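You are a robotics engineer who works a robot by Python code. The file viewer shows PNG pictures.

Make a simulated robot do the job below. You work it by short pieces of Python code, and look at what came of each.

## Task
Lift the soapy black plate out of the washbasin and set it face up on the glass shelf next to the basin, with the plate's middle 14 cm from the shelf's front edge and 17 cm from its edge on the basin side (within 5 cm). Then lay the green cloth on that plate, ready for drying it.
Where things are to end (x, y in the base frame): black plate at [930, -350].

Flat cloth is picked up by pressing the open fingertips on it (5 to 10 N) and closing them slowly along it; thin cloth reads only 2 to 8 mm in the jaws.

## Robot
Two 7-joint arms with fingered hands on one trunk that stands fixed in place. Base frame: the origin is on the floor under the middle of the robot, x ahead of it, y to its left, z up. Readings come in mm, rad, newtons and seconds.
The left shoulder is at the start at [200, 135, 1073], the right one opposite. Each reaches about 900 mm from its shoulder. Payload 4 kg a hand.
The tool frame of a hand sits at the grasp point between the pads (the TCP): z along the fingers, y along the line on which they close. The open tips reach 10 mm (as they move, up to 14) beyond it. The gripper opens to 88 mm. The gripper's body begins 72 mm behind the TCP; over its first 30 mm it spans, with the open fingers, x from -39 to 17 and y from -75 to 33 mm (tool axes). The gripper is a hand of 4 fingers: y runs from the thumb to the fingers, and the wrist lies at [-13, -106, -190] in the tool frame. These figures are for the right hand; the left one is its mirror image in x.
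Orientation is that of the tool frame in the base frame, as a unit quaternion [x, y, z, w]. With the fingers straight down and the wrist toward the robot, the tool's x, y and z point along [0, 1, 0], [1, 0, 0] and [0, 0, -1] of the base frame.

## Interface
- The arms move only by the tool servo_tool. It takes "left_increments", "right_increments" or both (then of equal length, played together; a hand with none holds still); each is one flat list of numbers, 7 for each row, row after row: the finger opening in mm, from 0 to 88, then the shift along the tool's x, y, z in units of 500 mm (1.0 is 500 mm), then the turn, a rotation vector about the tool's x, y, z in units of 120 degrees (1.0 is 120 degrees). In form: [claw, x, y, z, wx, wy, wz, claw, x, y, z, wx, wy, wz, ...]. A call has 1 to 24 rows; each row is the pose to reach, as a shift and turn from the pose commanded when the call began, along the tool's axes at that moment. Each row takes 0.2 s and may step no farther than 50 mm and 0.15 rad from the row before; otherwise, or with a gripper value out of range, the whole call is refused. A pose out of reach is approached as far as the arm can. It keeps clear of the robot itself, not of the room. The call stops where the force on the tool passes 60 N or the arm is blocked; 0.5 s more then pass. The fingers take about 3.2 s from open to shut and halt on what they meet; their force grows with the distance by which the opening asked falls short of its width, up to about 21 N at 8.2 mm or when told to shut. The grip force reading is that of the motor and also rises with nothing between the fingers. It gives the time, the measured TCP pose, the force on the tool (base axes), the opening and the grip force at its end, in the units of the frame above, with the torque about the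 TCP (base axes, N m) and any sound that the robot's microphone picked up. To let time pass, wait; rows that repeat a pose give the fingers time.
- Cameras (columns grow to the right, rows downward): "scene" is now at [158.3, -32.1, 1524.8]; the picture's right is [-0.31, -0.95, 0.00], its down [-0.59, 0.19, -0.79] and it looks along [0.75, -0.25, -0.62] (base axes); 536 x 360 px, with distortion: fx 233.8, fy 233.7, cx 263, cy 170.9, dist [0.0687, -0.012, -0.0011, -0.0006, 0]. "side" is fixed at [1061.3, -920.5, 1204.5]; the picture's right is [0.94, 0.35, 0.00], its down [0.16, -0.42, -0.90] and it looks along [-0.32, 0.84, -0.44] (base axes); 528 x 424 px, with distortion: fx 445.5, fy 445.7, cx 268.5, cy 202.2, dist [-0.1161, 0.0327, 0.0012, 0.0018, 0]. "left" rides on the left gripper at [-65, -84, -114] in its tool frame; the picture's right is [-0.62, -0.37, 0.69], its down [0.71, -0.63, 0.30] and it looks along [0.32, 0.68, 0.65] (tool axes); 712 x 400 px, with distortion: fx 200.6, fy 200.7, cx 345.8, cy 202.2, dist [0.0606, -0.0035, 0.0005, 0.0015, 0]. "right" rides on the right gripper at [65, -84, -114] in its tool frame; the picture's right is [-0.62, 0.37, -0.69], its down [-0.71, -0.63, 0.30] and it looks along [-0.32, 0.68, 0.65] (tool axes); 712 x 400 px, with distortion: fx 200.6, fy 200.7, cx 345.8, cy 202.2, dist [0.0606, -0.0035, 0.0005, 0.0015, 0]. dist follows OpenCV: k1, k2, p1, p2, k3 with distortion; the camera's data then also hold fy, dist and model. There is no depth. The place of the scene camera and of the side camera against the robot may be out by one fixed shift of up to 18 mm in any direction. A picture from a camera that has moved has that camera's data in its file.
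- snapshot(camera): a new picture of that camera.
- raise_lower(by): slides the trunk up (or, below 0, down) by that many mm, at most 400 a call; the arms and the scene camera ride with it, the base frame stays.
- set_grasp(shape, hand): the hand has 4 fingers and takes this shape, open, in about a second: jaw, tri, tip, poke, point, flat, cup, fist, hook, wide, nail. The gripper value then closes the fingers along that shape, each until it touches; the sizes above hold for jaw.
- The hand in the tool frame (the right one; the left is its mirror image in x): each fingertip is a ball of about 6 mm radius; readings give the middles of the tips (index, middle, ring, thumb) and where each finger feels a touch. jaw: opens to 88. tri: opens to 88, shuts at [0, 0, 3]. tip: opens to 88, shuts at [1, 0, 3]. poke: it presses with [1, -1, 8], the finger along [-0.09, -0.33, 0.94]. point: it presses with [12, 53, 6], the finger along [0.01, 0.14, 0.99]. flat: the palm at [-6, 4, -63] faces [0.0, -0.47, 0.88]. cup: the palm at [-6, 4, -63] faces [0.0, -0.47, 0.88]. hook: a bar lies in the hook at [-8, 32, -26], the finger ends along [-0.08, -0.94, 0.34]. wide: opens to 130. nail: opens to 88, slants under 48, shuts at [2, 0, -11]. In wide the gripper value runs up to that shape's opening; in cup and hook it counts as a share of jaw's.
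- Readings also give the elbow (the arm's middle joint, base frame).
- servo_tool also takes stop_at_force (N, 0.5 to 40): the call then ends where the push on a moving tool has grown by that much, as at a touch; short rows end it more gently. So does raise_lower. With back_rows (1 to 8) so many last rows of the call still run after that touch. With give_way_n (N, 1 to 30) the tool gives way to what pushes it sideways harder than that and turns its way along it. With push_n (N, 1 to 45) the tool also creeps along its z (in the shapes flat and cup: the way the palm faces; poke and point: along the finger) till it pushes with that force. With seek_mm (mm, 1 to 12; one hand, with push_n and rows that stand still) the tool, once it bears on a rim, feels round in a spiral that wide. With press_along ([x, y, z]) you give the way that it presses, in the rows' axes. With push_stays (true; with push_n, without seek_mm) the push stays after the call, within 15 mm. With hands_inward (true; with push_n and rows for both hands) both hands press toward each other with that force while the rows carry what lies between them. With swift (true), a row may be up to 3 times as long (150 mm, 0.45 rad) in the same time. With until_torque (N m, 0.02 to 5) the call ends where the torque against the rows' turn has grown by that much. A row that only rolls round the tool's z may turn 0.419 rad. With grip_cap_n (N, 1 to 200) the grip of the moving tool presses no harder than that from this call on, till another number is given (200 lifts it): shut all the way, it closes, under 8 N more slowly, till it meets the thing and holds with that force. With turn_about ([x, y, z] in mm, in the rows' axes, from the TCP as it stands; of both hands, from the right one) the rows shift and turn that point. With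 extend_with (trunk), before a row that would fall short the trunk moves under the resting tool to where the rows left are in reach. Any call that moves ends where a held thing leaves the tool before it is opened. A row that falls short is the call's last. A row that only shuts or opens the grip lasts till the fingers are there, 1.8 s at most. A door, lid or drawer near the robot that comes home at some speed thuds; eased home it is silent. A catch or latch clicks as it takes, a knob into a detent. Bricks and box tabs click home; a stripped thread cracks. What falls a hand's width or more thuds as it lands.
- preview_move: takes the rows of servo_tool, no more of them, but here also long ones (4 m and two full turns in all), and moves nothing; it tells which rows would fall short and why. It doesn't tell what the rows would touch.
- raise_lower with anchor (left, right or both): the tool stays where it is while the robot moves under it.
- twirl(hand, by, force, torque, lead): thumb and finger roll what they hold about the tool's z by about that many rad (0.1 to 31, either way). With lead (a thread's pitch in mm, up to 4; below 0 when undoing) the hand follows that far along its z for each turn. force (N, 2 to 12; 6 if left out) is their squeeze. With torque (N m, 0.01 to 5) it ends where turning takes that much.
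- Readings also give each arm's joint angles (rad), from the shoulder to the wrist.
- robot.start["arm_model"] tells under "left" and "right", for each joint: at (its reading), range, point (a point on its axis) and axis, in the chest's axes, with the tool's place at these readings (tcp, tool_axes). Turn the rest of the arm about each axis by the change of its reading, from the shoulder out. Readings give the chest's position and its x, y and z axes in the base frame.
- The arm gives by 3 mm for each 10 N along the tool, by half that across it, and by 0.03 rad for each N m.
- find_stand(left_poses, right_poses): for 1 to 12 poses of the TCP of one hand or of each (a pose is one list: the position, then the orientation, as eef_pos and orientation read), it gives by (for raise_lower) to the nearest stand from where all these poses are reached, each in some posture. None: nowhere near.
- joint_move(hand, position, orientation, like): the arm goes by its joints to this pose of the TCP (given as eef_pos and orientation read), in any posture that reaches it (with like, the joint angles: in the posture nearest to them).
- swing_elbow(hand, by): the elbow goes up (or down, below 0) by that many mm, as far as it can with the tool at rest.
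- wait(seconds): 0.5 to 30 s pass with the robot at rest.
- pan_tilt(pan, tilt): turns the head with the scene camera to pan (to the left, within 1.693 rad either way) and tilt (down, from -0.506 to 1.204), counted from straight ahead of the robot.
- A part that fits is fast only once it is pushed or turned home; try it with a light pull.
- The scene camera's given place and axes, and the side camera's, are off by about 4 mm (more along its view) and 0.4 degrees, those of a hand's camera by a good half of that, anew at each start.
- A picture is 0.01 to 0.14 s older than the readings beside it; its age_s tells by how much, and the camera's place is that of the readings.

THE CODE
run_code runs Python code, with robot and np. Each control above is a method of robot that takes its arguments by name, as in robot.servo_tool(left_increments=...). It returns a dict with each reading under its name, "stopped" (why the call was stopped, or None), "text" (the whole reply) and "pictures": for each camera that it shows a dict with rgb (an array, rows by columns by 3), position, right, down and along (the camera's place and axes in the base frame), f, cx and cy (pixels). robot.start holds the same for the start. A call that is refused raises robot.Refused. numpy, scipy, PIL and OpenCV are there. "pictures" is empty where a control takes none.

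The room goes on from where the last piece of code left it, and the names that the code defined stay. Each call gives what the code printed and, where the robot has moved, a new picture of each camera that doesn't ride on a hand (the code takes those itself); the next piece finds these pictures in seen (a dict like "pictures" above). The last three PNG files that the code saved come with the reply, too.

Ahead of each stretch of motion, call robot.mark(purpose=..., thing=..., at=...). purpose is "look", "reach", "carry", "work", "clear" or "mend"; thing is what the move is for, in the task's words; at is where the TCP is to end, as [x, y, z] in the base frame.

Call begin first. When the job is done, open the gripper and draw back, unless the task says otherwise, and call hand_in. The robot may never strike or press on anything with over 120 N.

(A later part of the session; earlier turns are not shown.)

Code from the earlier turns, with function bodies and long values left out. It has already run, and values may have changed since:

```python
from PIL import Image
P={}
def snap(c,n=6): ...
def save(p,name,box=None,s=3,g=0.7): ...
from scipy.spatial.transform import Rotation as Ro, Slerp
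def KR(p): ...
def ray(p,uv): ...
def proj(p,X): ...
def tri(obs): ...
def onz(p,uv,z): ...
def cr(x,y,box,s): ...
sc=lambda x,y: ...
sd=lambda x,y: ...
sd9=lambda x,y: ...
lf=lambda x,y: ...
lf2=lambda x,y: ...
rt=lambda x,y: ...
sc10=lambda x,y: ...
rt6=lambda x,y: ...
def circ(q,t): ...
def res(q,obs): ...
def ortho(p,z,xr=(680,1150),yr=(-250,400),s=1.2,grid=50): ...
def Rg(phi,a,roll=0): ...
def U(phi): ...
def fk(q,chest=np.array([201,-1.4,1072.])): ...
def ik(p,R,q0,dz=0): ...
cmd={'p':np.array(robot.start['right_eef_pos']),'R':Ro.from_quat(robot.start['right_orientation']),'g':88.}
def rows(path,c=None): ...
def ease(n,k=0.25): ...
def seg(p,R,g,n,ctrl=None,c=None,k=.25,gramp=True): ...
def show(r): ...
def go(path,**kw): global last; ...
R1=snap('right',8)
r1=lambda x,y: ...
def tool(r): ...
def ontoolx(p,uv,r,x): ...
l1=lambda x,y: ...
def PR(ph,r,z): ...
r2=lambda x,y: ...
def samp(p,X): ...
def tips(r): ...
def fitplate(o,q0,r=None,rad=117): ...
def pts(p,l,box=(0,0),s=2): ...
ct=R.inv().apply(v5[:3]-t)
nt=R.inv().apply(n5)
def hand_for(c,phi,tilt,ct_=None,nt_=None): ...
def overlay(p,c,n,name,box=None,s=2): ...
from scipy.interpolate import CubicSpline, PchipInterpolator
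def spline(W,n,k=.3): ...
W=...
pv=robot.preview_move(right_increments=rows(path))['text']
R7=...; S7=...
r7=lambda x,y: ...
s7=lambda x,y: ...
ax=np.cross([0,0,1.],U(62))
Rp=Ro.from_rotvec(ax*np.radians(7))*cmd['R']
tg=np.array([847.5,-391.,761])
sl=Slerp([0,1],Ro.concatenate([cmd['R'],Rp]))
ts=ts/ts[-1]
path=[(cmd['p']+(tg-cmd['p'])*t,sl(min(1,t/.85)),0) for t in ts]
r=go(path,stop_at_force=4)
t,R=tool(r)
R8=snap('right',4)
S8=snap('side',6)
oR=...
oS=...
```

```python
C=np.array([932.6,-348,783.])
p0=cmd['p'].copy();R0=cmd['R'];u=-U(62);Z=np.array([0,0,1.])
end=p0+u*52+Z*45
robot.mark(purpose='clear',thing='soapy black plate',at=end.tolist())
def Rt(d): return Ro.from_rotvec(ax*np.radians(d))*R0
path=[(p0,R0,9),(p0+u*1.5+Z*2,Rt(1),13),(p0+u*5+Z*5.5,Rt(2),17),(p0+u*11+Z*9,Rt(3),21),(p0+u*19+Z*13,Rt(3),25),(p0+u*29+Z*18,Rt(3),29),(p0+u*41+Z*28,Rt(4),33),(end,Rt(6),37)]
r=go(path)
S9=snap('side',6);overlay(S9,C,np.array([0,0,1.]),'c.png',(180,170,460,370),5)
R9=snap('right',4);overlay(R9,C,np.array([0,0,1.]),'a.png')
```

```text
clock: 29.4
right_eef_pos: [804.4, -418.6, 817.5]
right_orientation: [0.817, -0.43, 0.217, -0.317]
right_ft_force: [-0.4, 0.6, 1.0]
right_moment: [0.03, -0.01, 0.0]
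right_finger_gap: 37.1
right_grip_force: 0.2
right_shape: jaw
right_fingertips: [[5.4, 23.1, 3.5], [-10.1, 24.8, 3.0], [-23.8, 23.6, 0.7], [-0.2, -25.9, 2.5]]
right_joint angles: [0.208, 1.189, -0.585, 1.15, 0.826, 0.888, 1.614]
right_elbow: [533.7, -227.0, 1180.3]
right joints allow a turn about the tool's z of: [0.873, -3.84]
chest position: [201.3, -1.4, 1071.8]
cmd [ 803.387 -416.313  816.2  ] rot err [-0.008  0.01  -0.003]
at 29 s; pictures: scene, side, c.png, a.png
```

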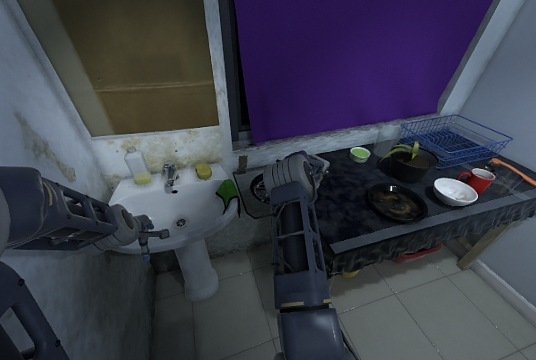

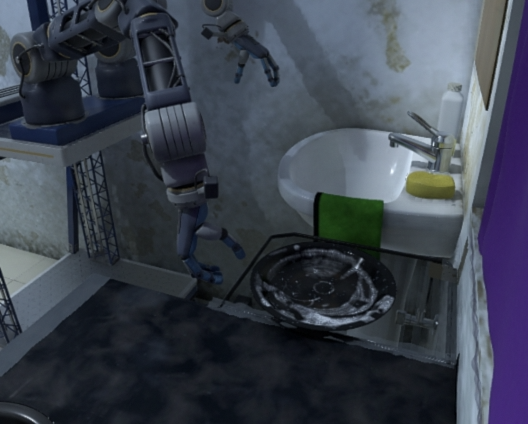

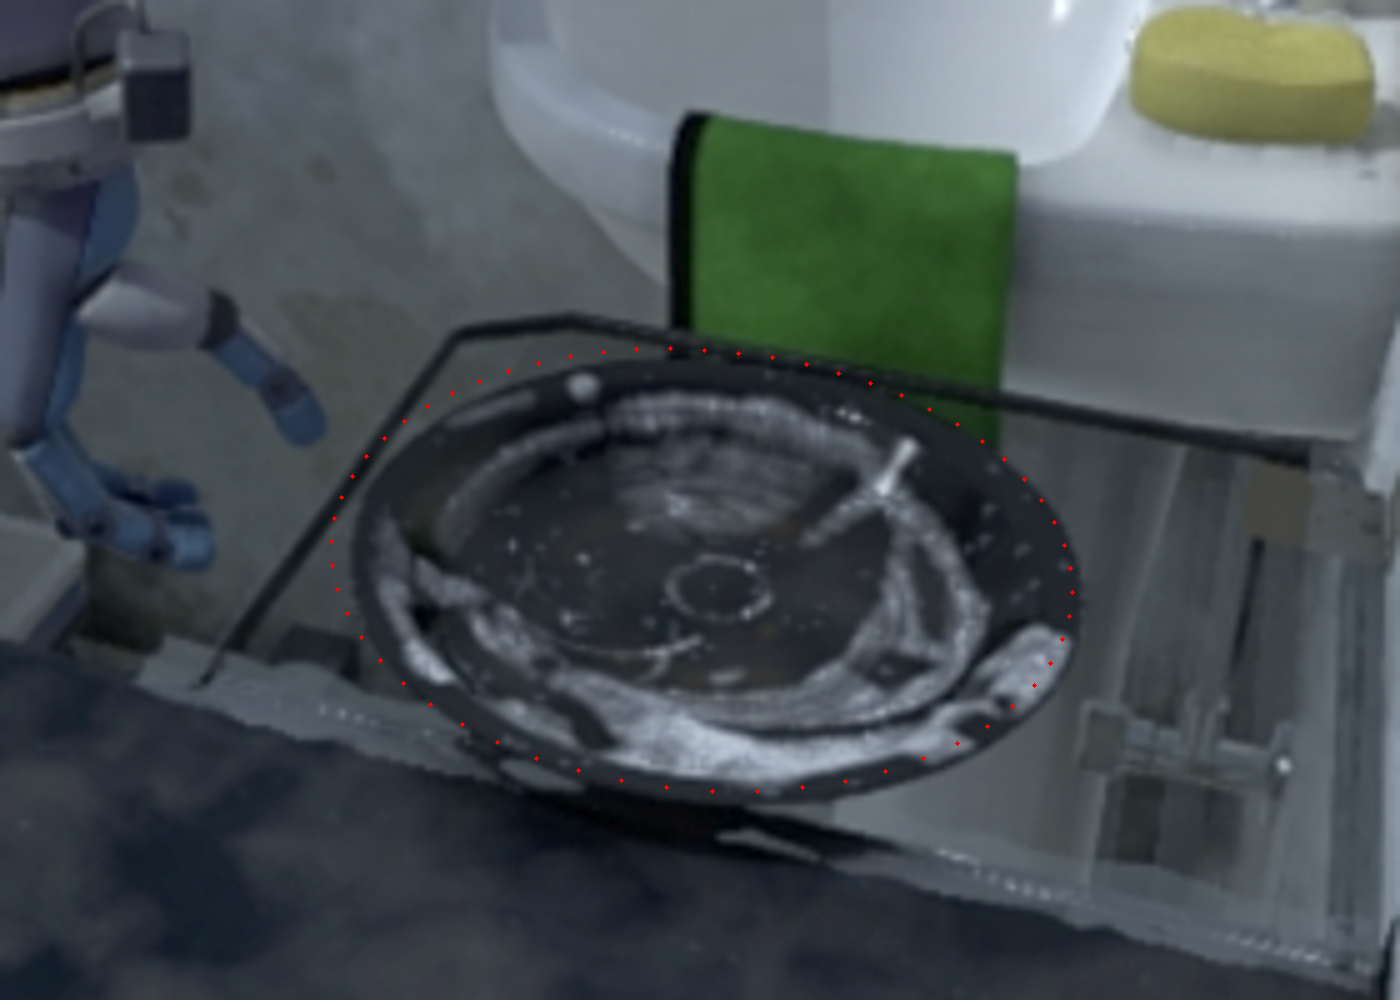

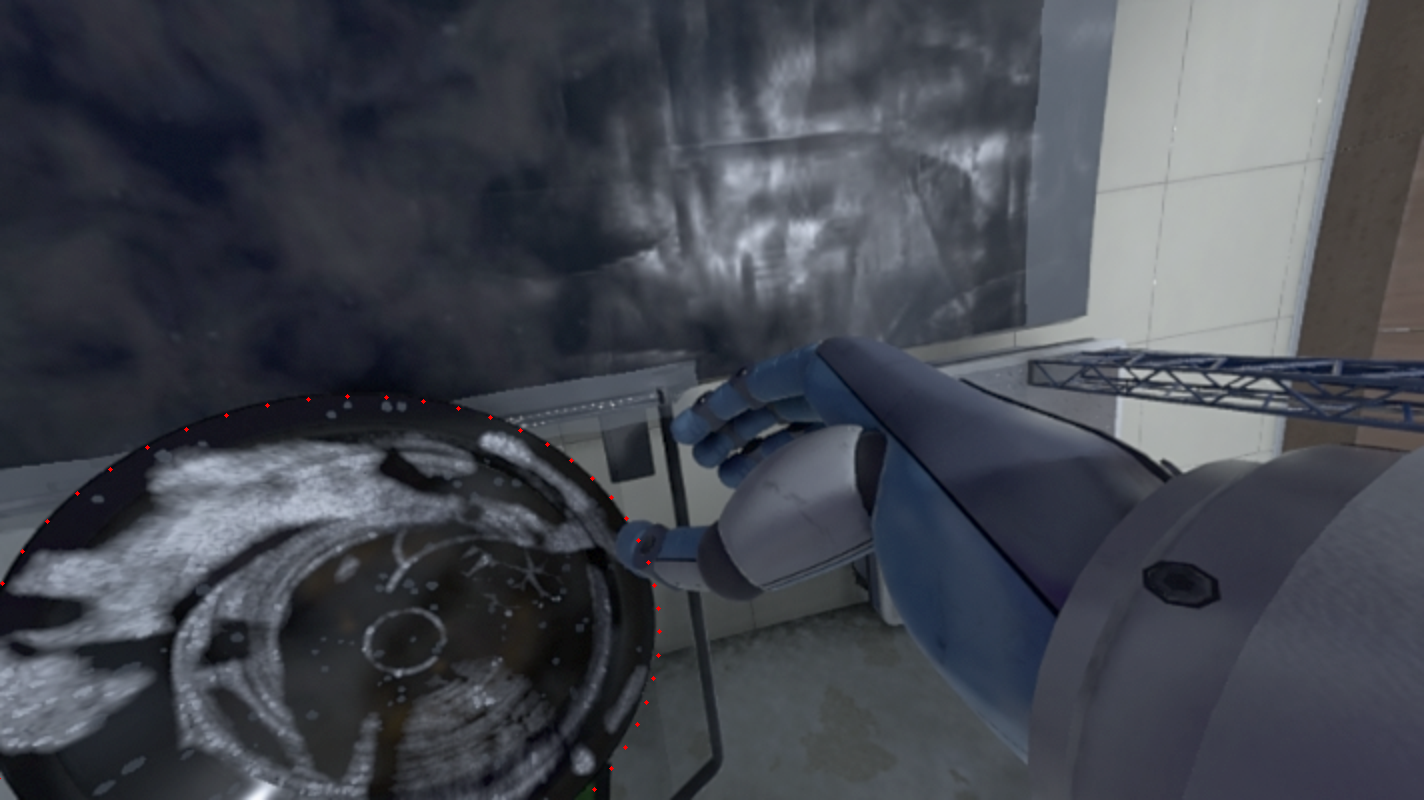

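```python
Rc=Ro.from_rotvec([0,-np.radians(25),0])*Rg(0,80)
pre=np.array([910,-141,868.]);gp=np.array([932,-138,812.])
path=seg(pre,Rc,78,14,ctrl=[815,-300,925],k=.35)
pv=robot.preview_move(right_increments=rows(path+[(gp,Rc,78),(np.array([915,-150,950.]),Rc,0)]))['text'];print(pv)
if pv.startswith('every row'):
    robot.mark(purpose='reach',thing='green cloth',at=gp.tolist())
    r=go(path)
    R10=snap('right',4);save(R10,'a.png',None,2)
    L10=snap('left',6);save(L10,'b.png',(360,0,540,130),6)
    S10=snap('side',6);save(S10,'c.png',(250,100,440,280),6)
```

```text
every row is in reach
right fingertips at the last pose, as now bent (base frame): [[926.0, -173.0, 943.0], [912.0, -174.0, 936.0], [898.0, -174.0, 933.0], [917.0, -125.0, 949.0]]
clock: 32.4
right_eef_pos: [913.2, -142.0, 863.9]
right_orientation: [0.974, 0.015, 0.209, -0.08]
right_ft_force: [0.0, 0.3, 0.9]
right_moment: [-0.02, -0.03, 0.03]
right_finger_gap: 77.5
right_grip_force: 0.0
right_shape: jaw
right_fingertips: [[5.3, 44.4, 1.9], [-8.8, 45.1, 2.9], [-22.5, 44.9, 0.2], [-0.6, -46.0, 2.1]]
right_joint angles: [-0.492, 1.267, -0.876, 1.093, 0.407, 0.67, 1.667]
right_elbow: [524.7, 5.7, 1158.8]
right joints allow a turn about the tool's z of: [0.698, -3.316]
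chest position: [201.4, -1.0, 1071.8]
cmd [ 910. -141.  868.] rot err [-0.009  0.014 -0.009]
at 32 s; pictures: scene, side, a.png, b.png, c.png
```

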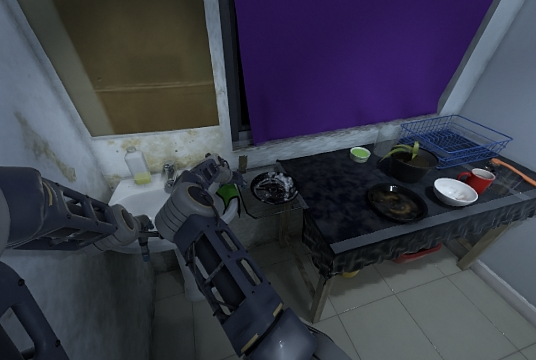

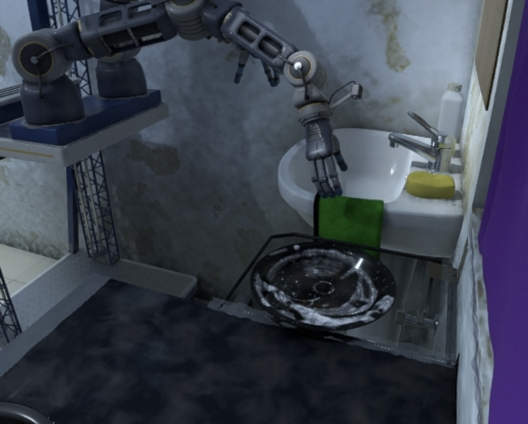

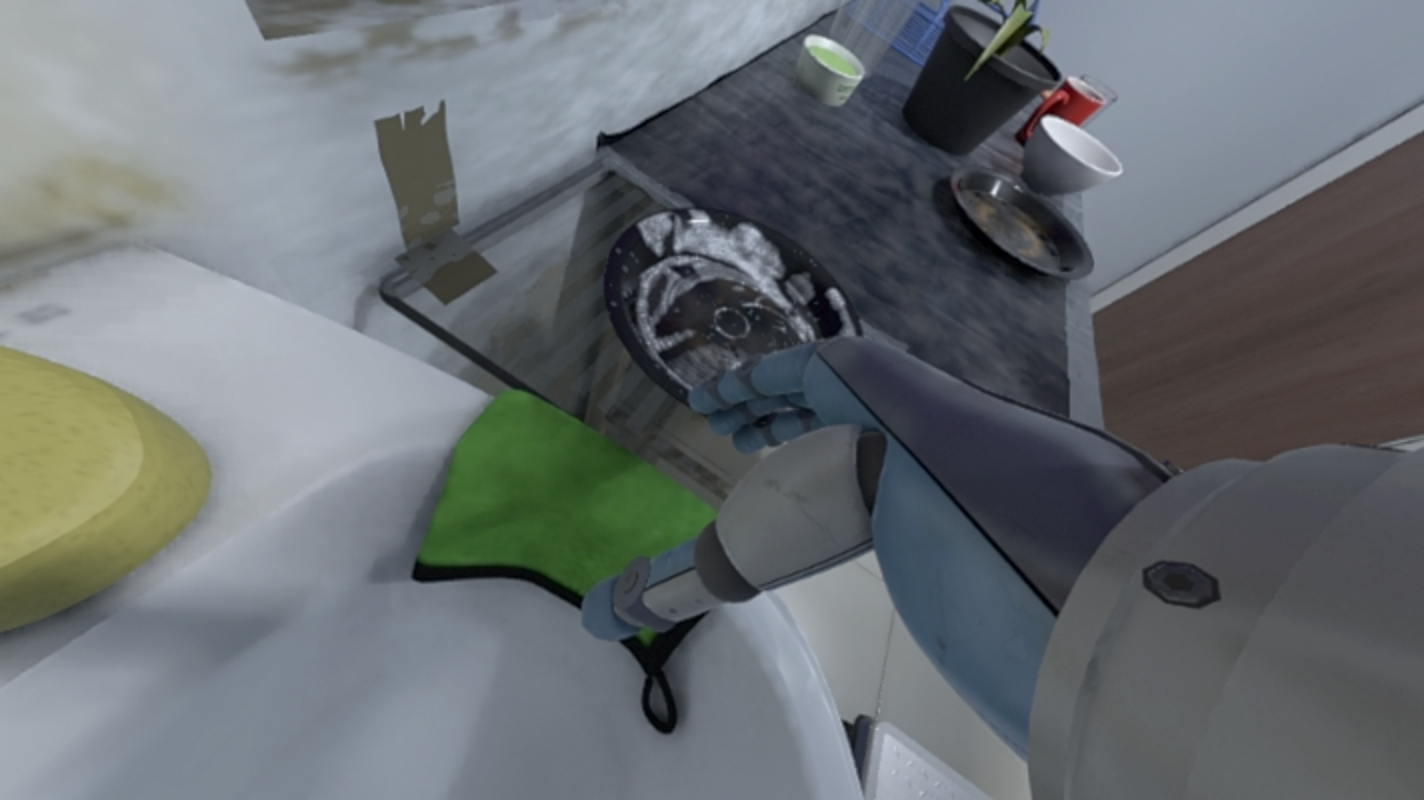

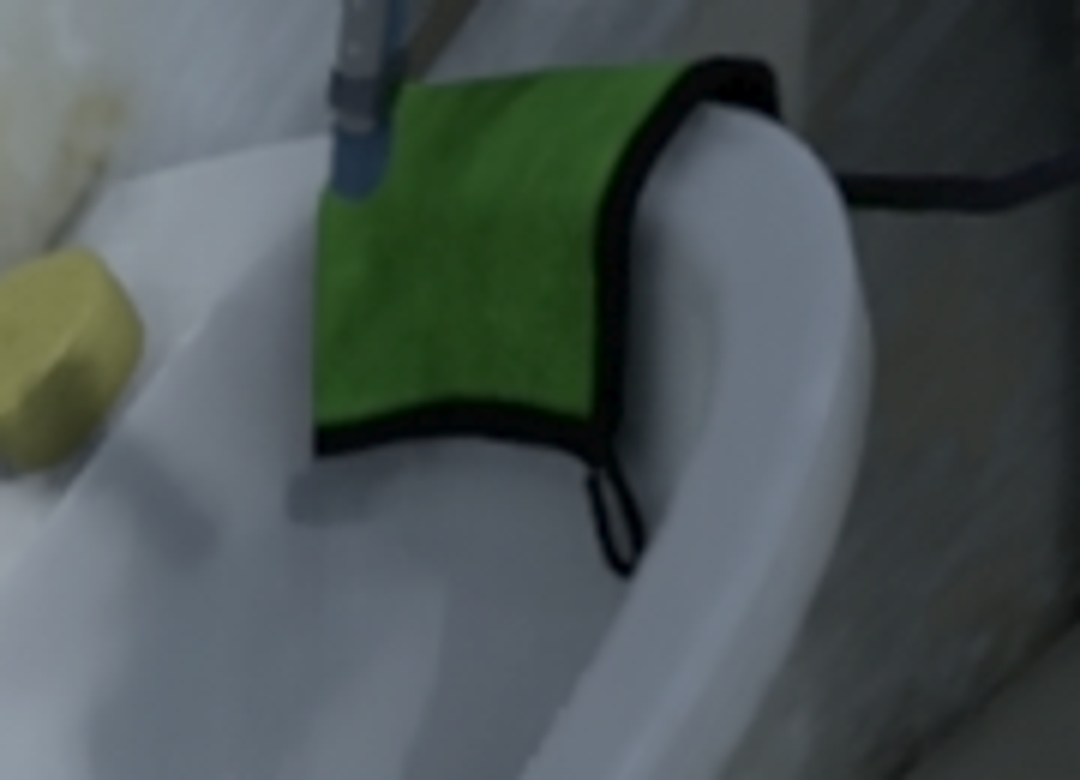

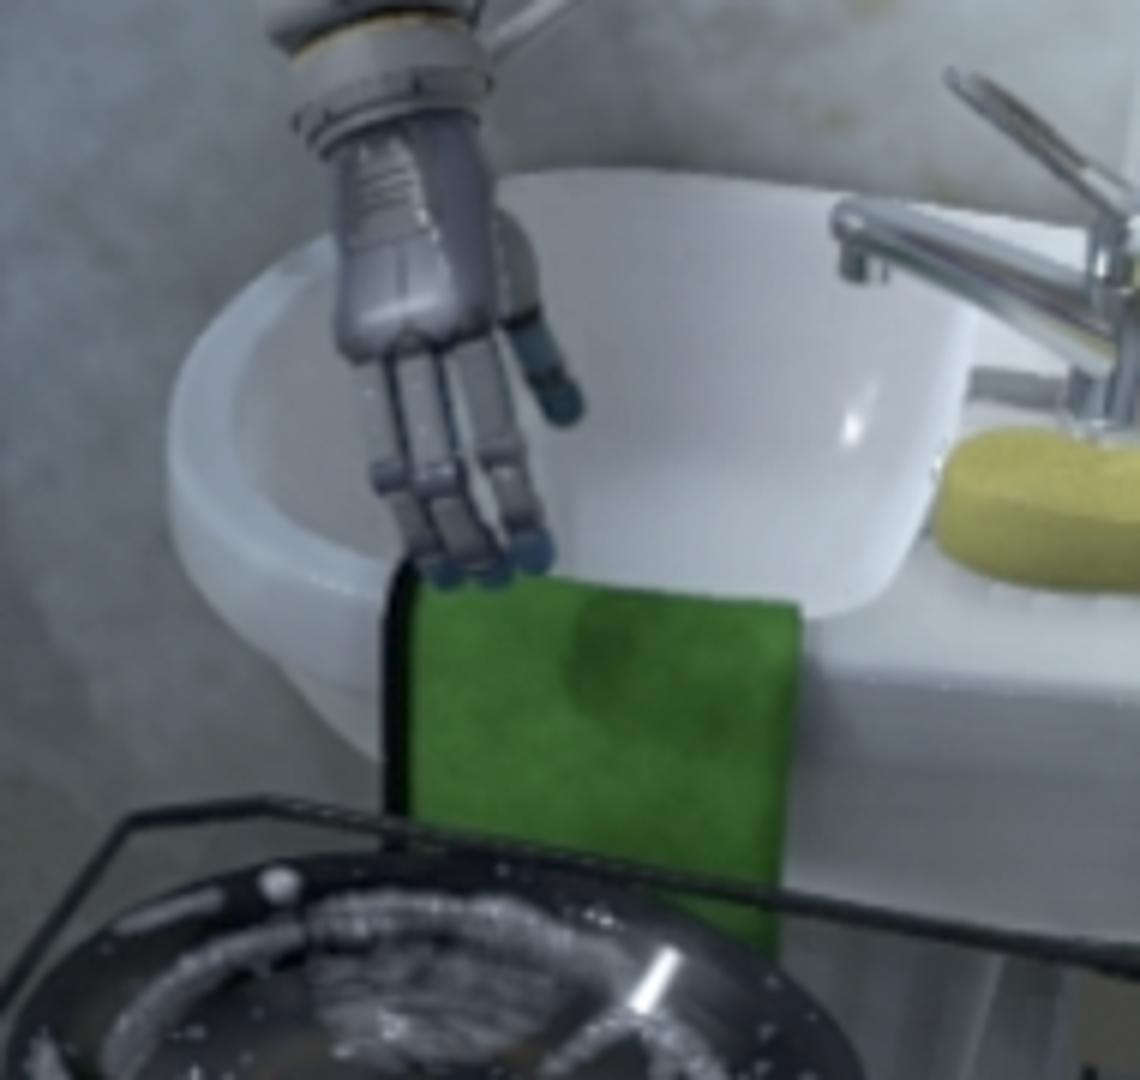

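```python
r10=lambda x,y:(R10,cr(x,y,(0,0),2))
print(R10['position'])
print('plate',tri([r10(731,322),(S9,cr(719,589,(180,170),5)),(R9,cr(404,640,(0,0),2))]))
print(tri([r10(415,578),r1(268,218),lf(563,378)]),tri([r10(655,672),r1(601,303),lf(800,375)]),tri([r10(525,578),r1(420,224),r2(515,108)]))
Image.fromarray(np.hstack([ortho(R10,820,(820,1050),(-220,-40),3,25),ortho(R1,820,(820,1050),(-220,-40),3,25),ortho(P['scene'],820,(820,1050),(-220,-40),3,25)])).save('a.png')
```

```text
[ 919.2  -78.8 1006.4]
plate (array([ 937.908, -342.915,  760.247]), [[-0.4, -0.1], [-0.9, 0.3], [-0.9, 1.2]])
(array([982.859, -73.003, 772.998]), [[-0.7, -1.4], [5.8, 0.4], [-1.0, 0.6]]) (array([864.985, -96.486, 776.353]), [[-0.5, -1.9], [1.7, 0.6], [-0.8, 0.6]]) (array([946.812, -95.453, 766.526]), [[-4.5, -1.5], [0.6, 0.6], [8.0, 3.1]])
at 32 s; pictures: a.png
```

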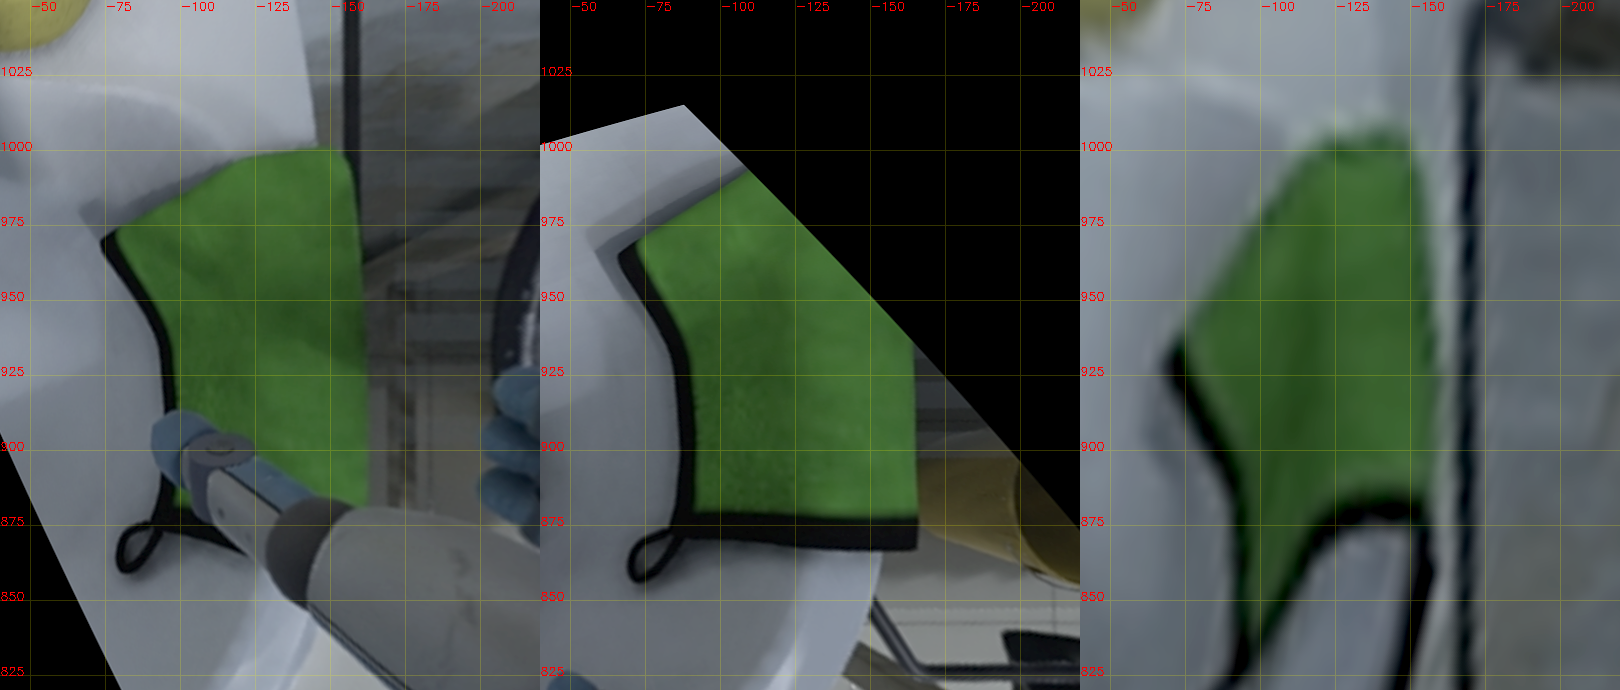

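```python
gp=np.array([935,-136,810.])
robot.mark(purpose='reach',thing='green cloth',at=gp.tolist())
path=seg(gp,Rc,74,7,k=.4)
path[-1]=(gp,Rc,68)
path+=[(gp,Rc,50),(gp,Rc,32)]
r=go(path,grip_cap_n=8)
print(tips(r))
R11=snap('right',4);save(R11,'a.png',None,2)
L11=snap('left',6);save(L11,'b.png',(360,0,540,130),6)
S11=snap('side',6);save(S11,'c.png',(250,100,440,280),6)
```

```text
clock: 36.6
right_eef_pos: [936.9, -139.4, 805.9]
right_orientation: [0.974, 0.016, 0.209, -0.079]
right_ft_force: [1.0, -4.3, 0.2]
right_mean force: [0.37, -3.08, -0.14]
right_moment: [-0.04, 0.0, 0.06]
right_finger_gap: 34.7
right_grip_force: 7.0
right_shape: jaw
right_fingertips: [[4.7, 24.1, 3.9], [-9.4, 25.1, 3.3], [-23.4, 25.7, 1.4], [-0.6, -22.7, 1.5]]
right_joint angles: [-0.394, 1.414, -0.794, 0.862, 0.297, 0.7, 1.812]
right_elbow: [538.8, -23.2, 1103.3]
right joints allow a turn about the tool's z of: [0.349, 0.0]
chest position: [201.4, -1.2, 1072.4]
cmd [ 935. -136.  810.] rot err [-0.011  0.014 -0.007]
[[ 944.315 -162.568  800.766  185.801]
 [ 931.277 -163.626  795.376  184.379]
 [ 917.777 -164.497  791.255  184.101]
 [ 935.502 -116.753  807.649  231.265]]
at 37 s; pictures: scene, side, a.png, b.png, c.png
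```

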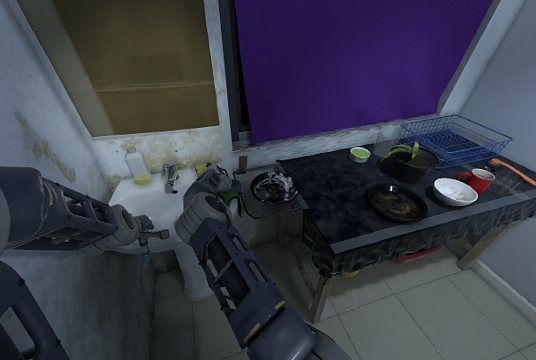

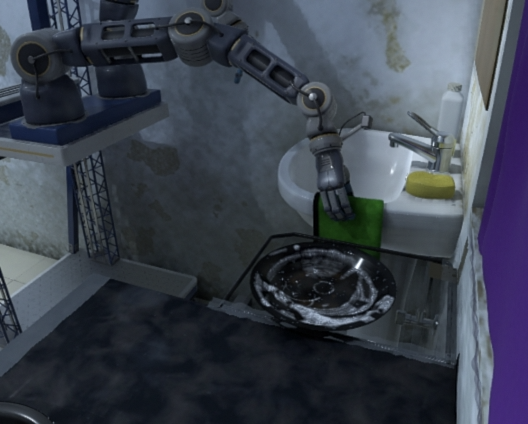

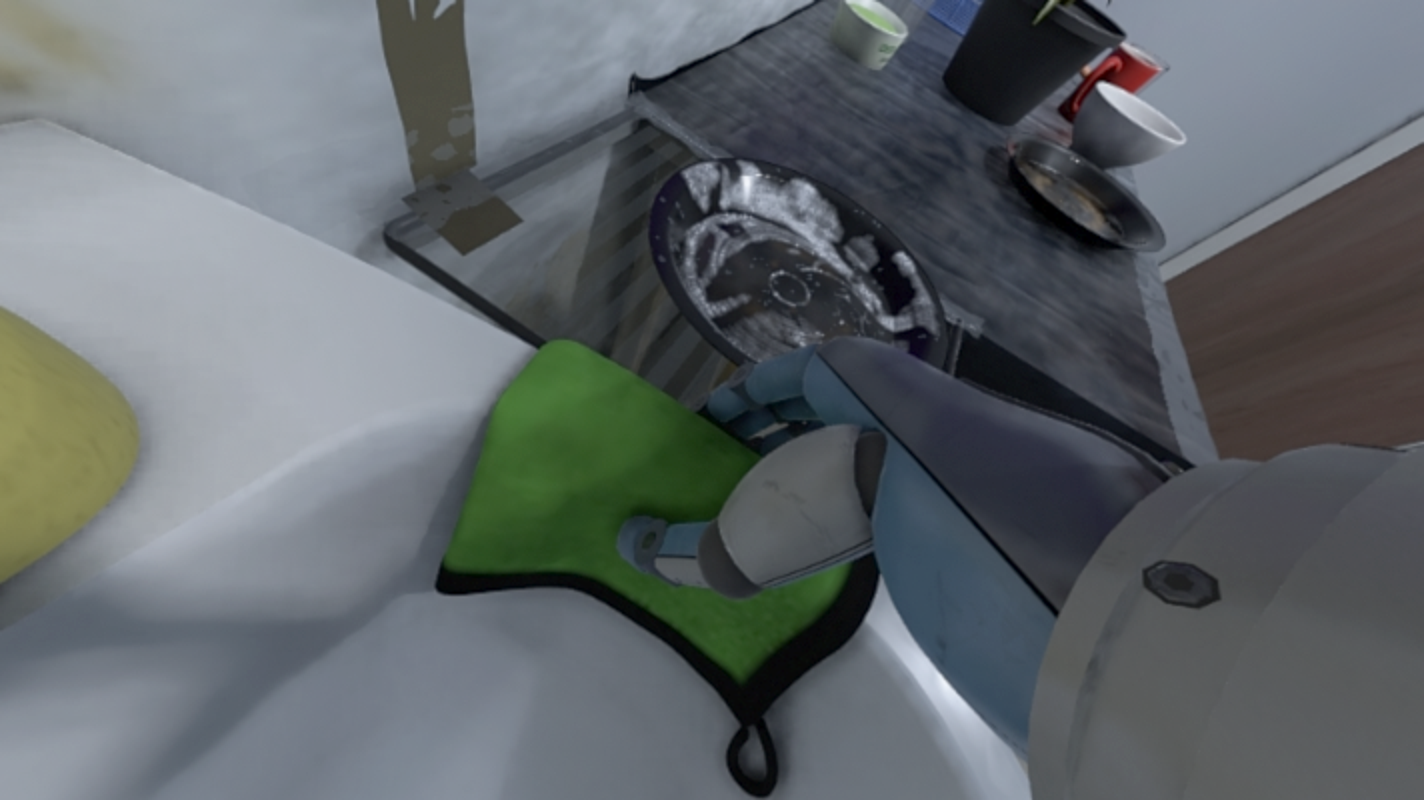

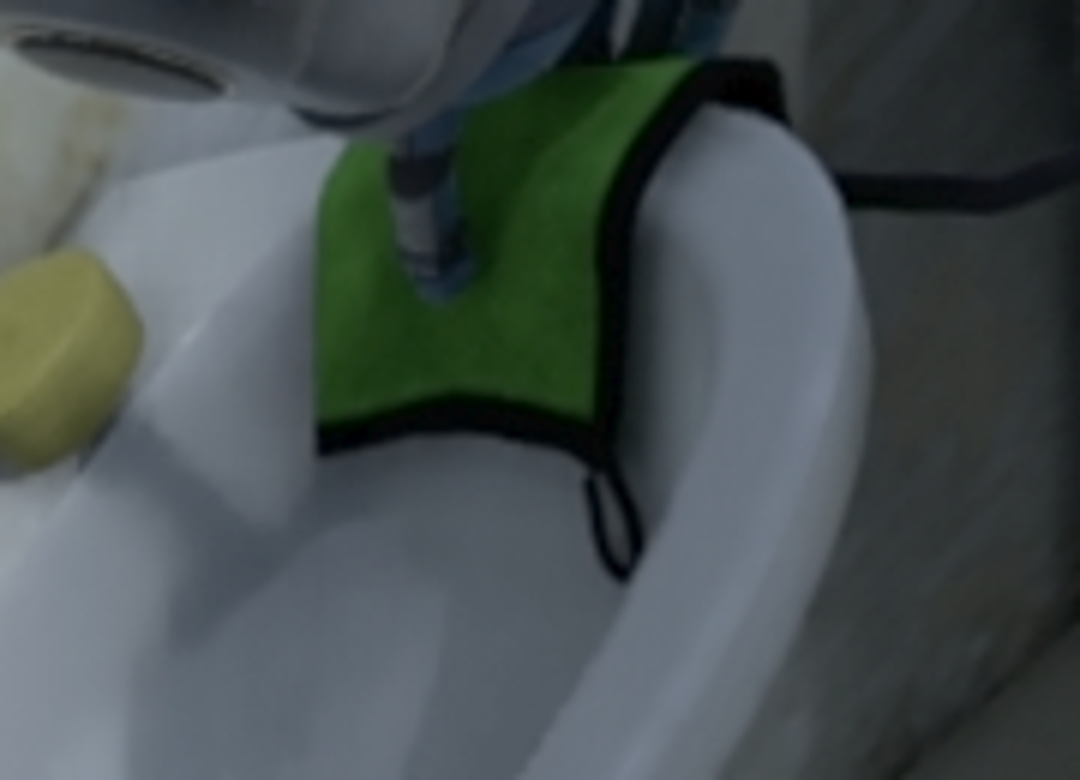

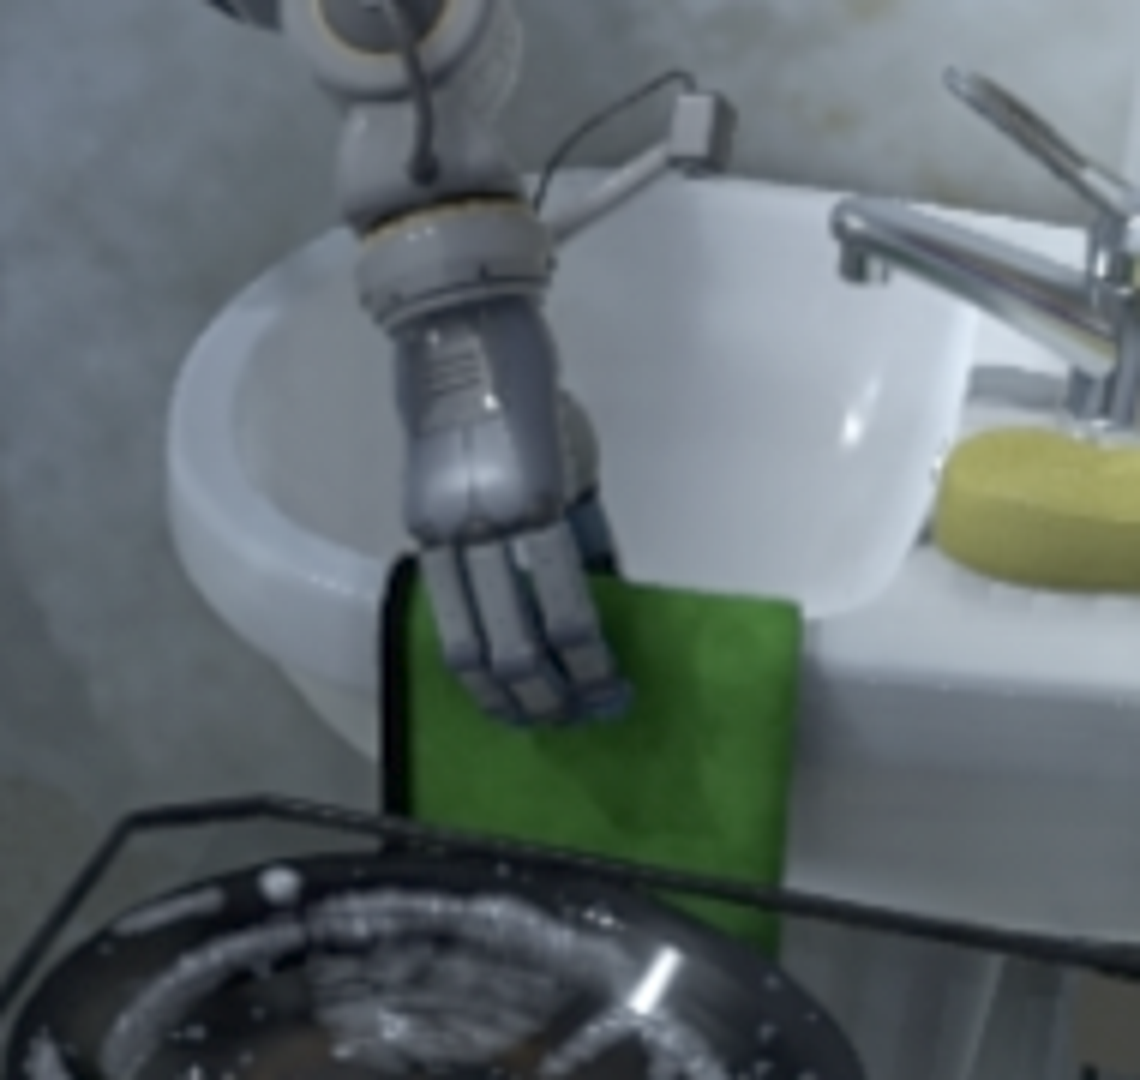

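```python
Rc2=Ro.from_rotvec([0,-np.radians(24),0])*Rg(0,89)
tg=np.array([933,-138,833.])
path=seg(tg,Rc2,0,8,gramp=False,k=.2)
gs=[28,28,28,26,24,20,15,10]
path=[(p,R,g) for (p,R,_),g in zip(path,gs)]
path+=[(tg+[0,0,1],Rc2,4),(tg+[0,0,2],Rc2,0),(tg+[0,0,2],Rc2,0)]
pv=robot.preview_move(right_increments=rows(path))['text'];print(pv)
if pv.startswith('every row'):
    robot.mark(purpose='reach',thing='green cloth',at=tg.tolist())
    r=go(path,grip_cap_n=9)
    print(tips(r))
    R11=snap('right',4);save(R11,'a.png',None,2)
    L11=snap('left',6);save(L11,'b.png',(360,0,540,130),6)
    S11=snap('side',6);save(S11,'c.png',(250,100,440,280),6)
```

```text
every row is in reach
right fingertips at the last pose, as now bent (base frame): [[941.0, -163.0, 830.0], [929.0, -164.0, 824.0], [914.0, -164.0, 822.0], [936.0, -116.0, 829.0]]
clock: 41.6
right_eef_pos: [935.8, -142.7, 833.4]
right_orientation: [0.979, 0.002, 0.204, -0.002]
right_ft_force: [-0.2, -5.0, 3.8]
right_moment: [-0.12, 0.0, 0.05]
right_finger_gap: 16.3
right_grip_force: 8.9
right_shape: jaw
right_fingertips: [[5.4, 10.9, 3.2], [-9.2, 18.6, 2.6], [-22.8, 22.7, 0.0], [1.0, -7.7, 0.8]]
right_joint angles: [-0.414, 1.412, -0.798, 0.789, 0.07, 0.843, 1.984]
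right_elbow: [540.5, -16.3, 1103.4]
right joints allow a turn about the tool's z of: [0.175, 0.0]
chest position: [201.8, -0.9, 1071.6]
cmd [ 933. -138.  835.] rot err [-0.013  0.008 -0.002]
[[ 942.08  -153.568  832.589  194.663]
 [ 928.492 -161.316  827.284  186.729]
 [ 915.005 -165.47   824.223  183.376]
 [ 937.    -134.993  833.09   213.052]]
at 42 s; pictures: scene, side, a.png, b.png, c.png
```

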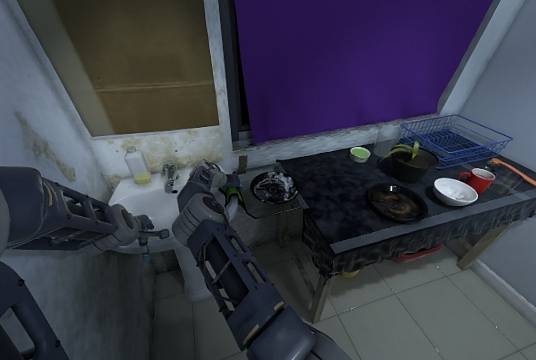

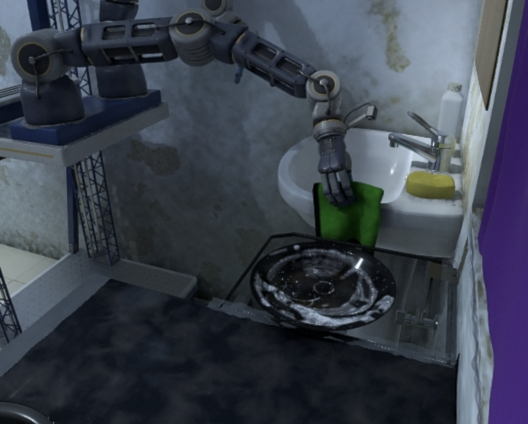

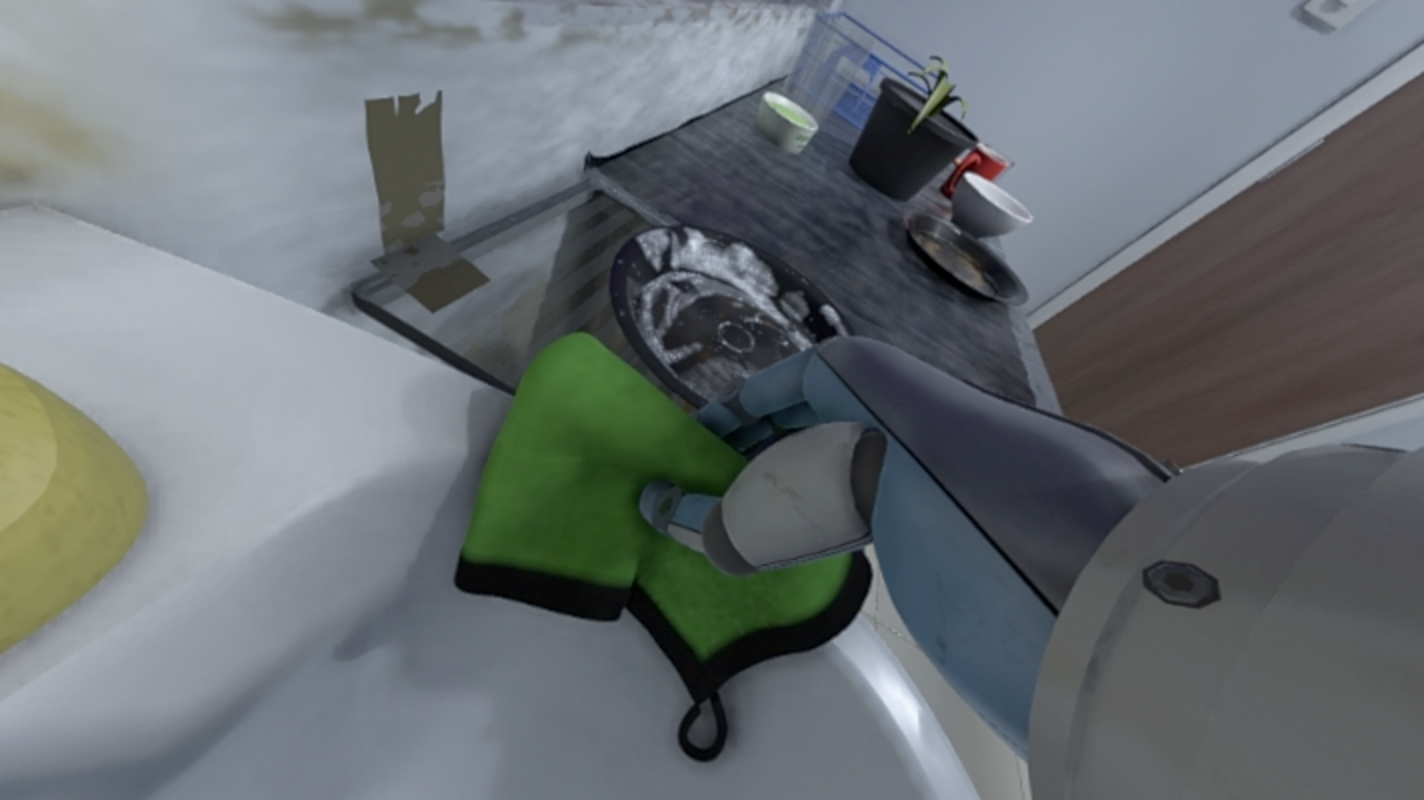

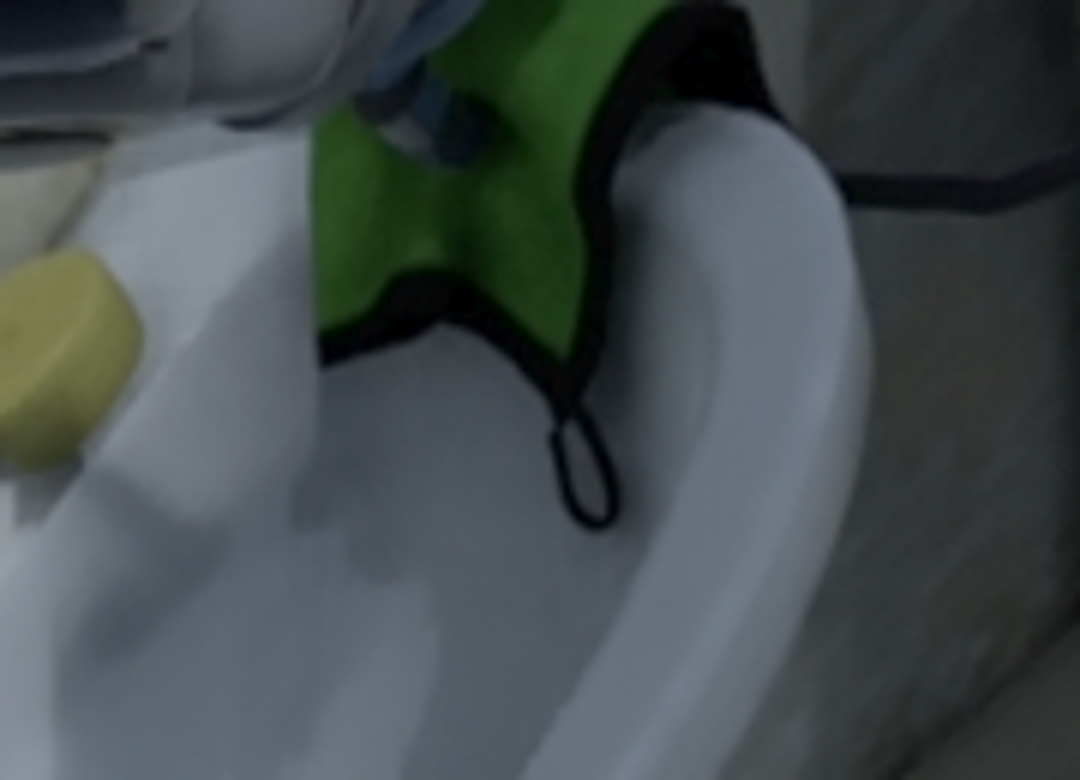

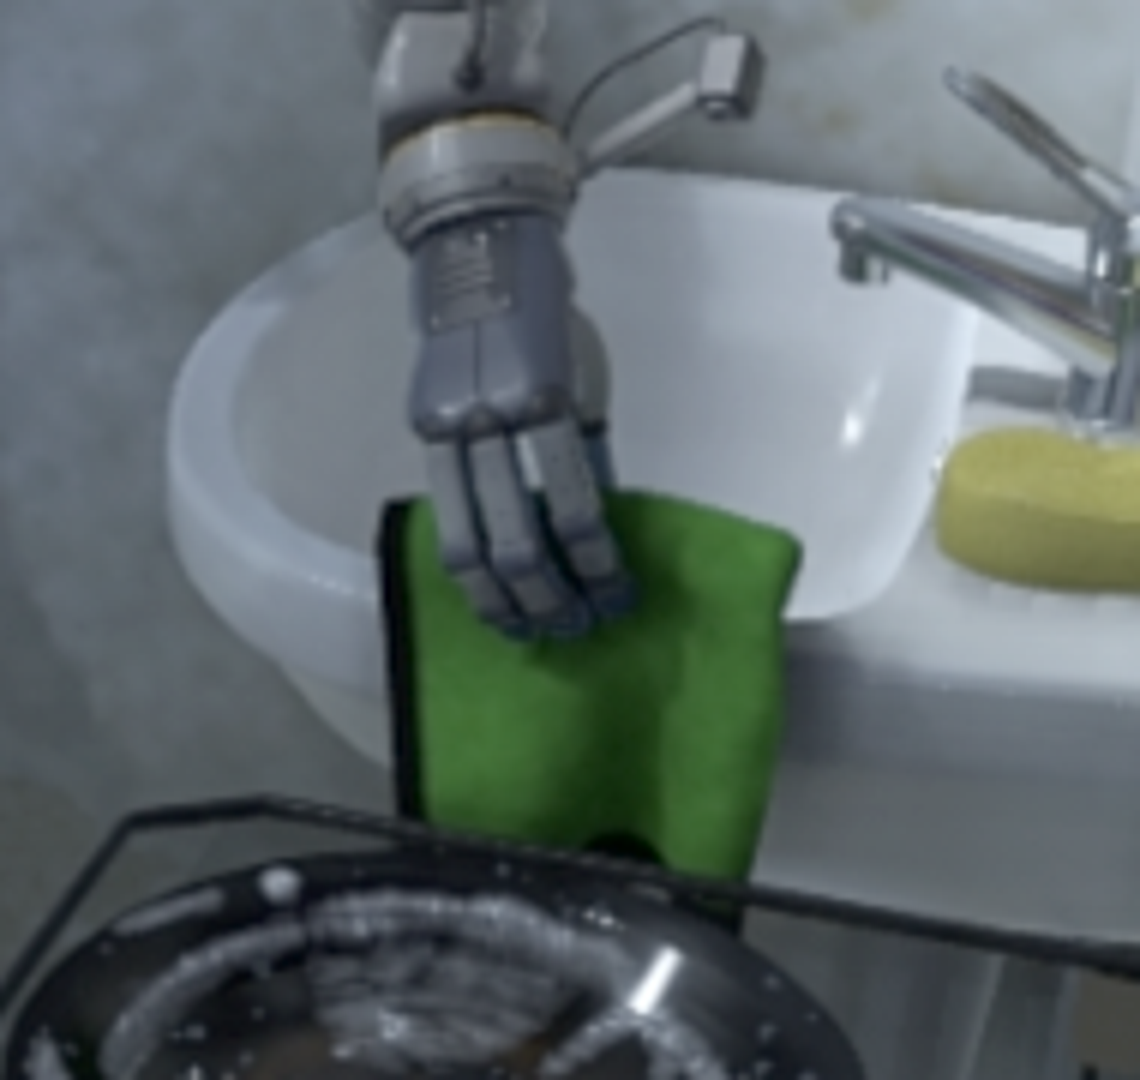

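```python
p0=cmd['p'].copy()
robot.mark(purpose='carry',thing='green cloth',at=[885,-385,780])
path=[(p0+[-0.1*d,0,d],Rc2,0) for d in (2,4,6,8,10,13,17,22,28,32)]
r=go(path,grip_cap_n=200)
print(tips(r))
R11=snap('right',4);save(R11,'a.png',None,2)
S11=snap('side',6);save(S11,'c.png',(250,100,440,280),6)
```

```text
clock: 44.7
right_eef_pos: [931.8, -138.8, 864.0]
right_orientation: [0.979, 0.002, 0.205, -0.005]
right_ft_force: [0.0, 0.3, -0.5]
right_moment: [-0.02, -0.01, 0.01]
right_finger_gap: 4.0
right_grip_force: 21.2
right_shape: jaw
right_fingertips: [[1.5, 10.0, 3.4], [-10.2, 8.0, 3.4], [-22.5, 9.3, -1.8], [0.4, -6.9, 0.9]]
right_joint angles: [-0.435, 1.344, -0.798, 0.846, 0.066, 0.848, 1.953]
right_elbow: [534.4, -8.1, 1126.6]
right joints allow a turn about the tool's z of: [0.175, -3.142]
chest position: [201.9, -0.7, 1071.6]
cmd [ 929.8 -138.   867. ] rot err [-0.007  0.006 -0.001]
[[ 934.598 -148.761  861.398  199.249]
 [ 923.869 -146.783  856.722  201.407]
 [ 910.524 -148.161  856.538  201.055]
 [ 932.486 -131.89   863.398  216.11 ]]
at 45 s; pictures: scene, side, a.png, c.png
```

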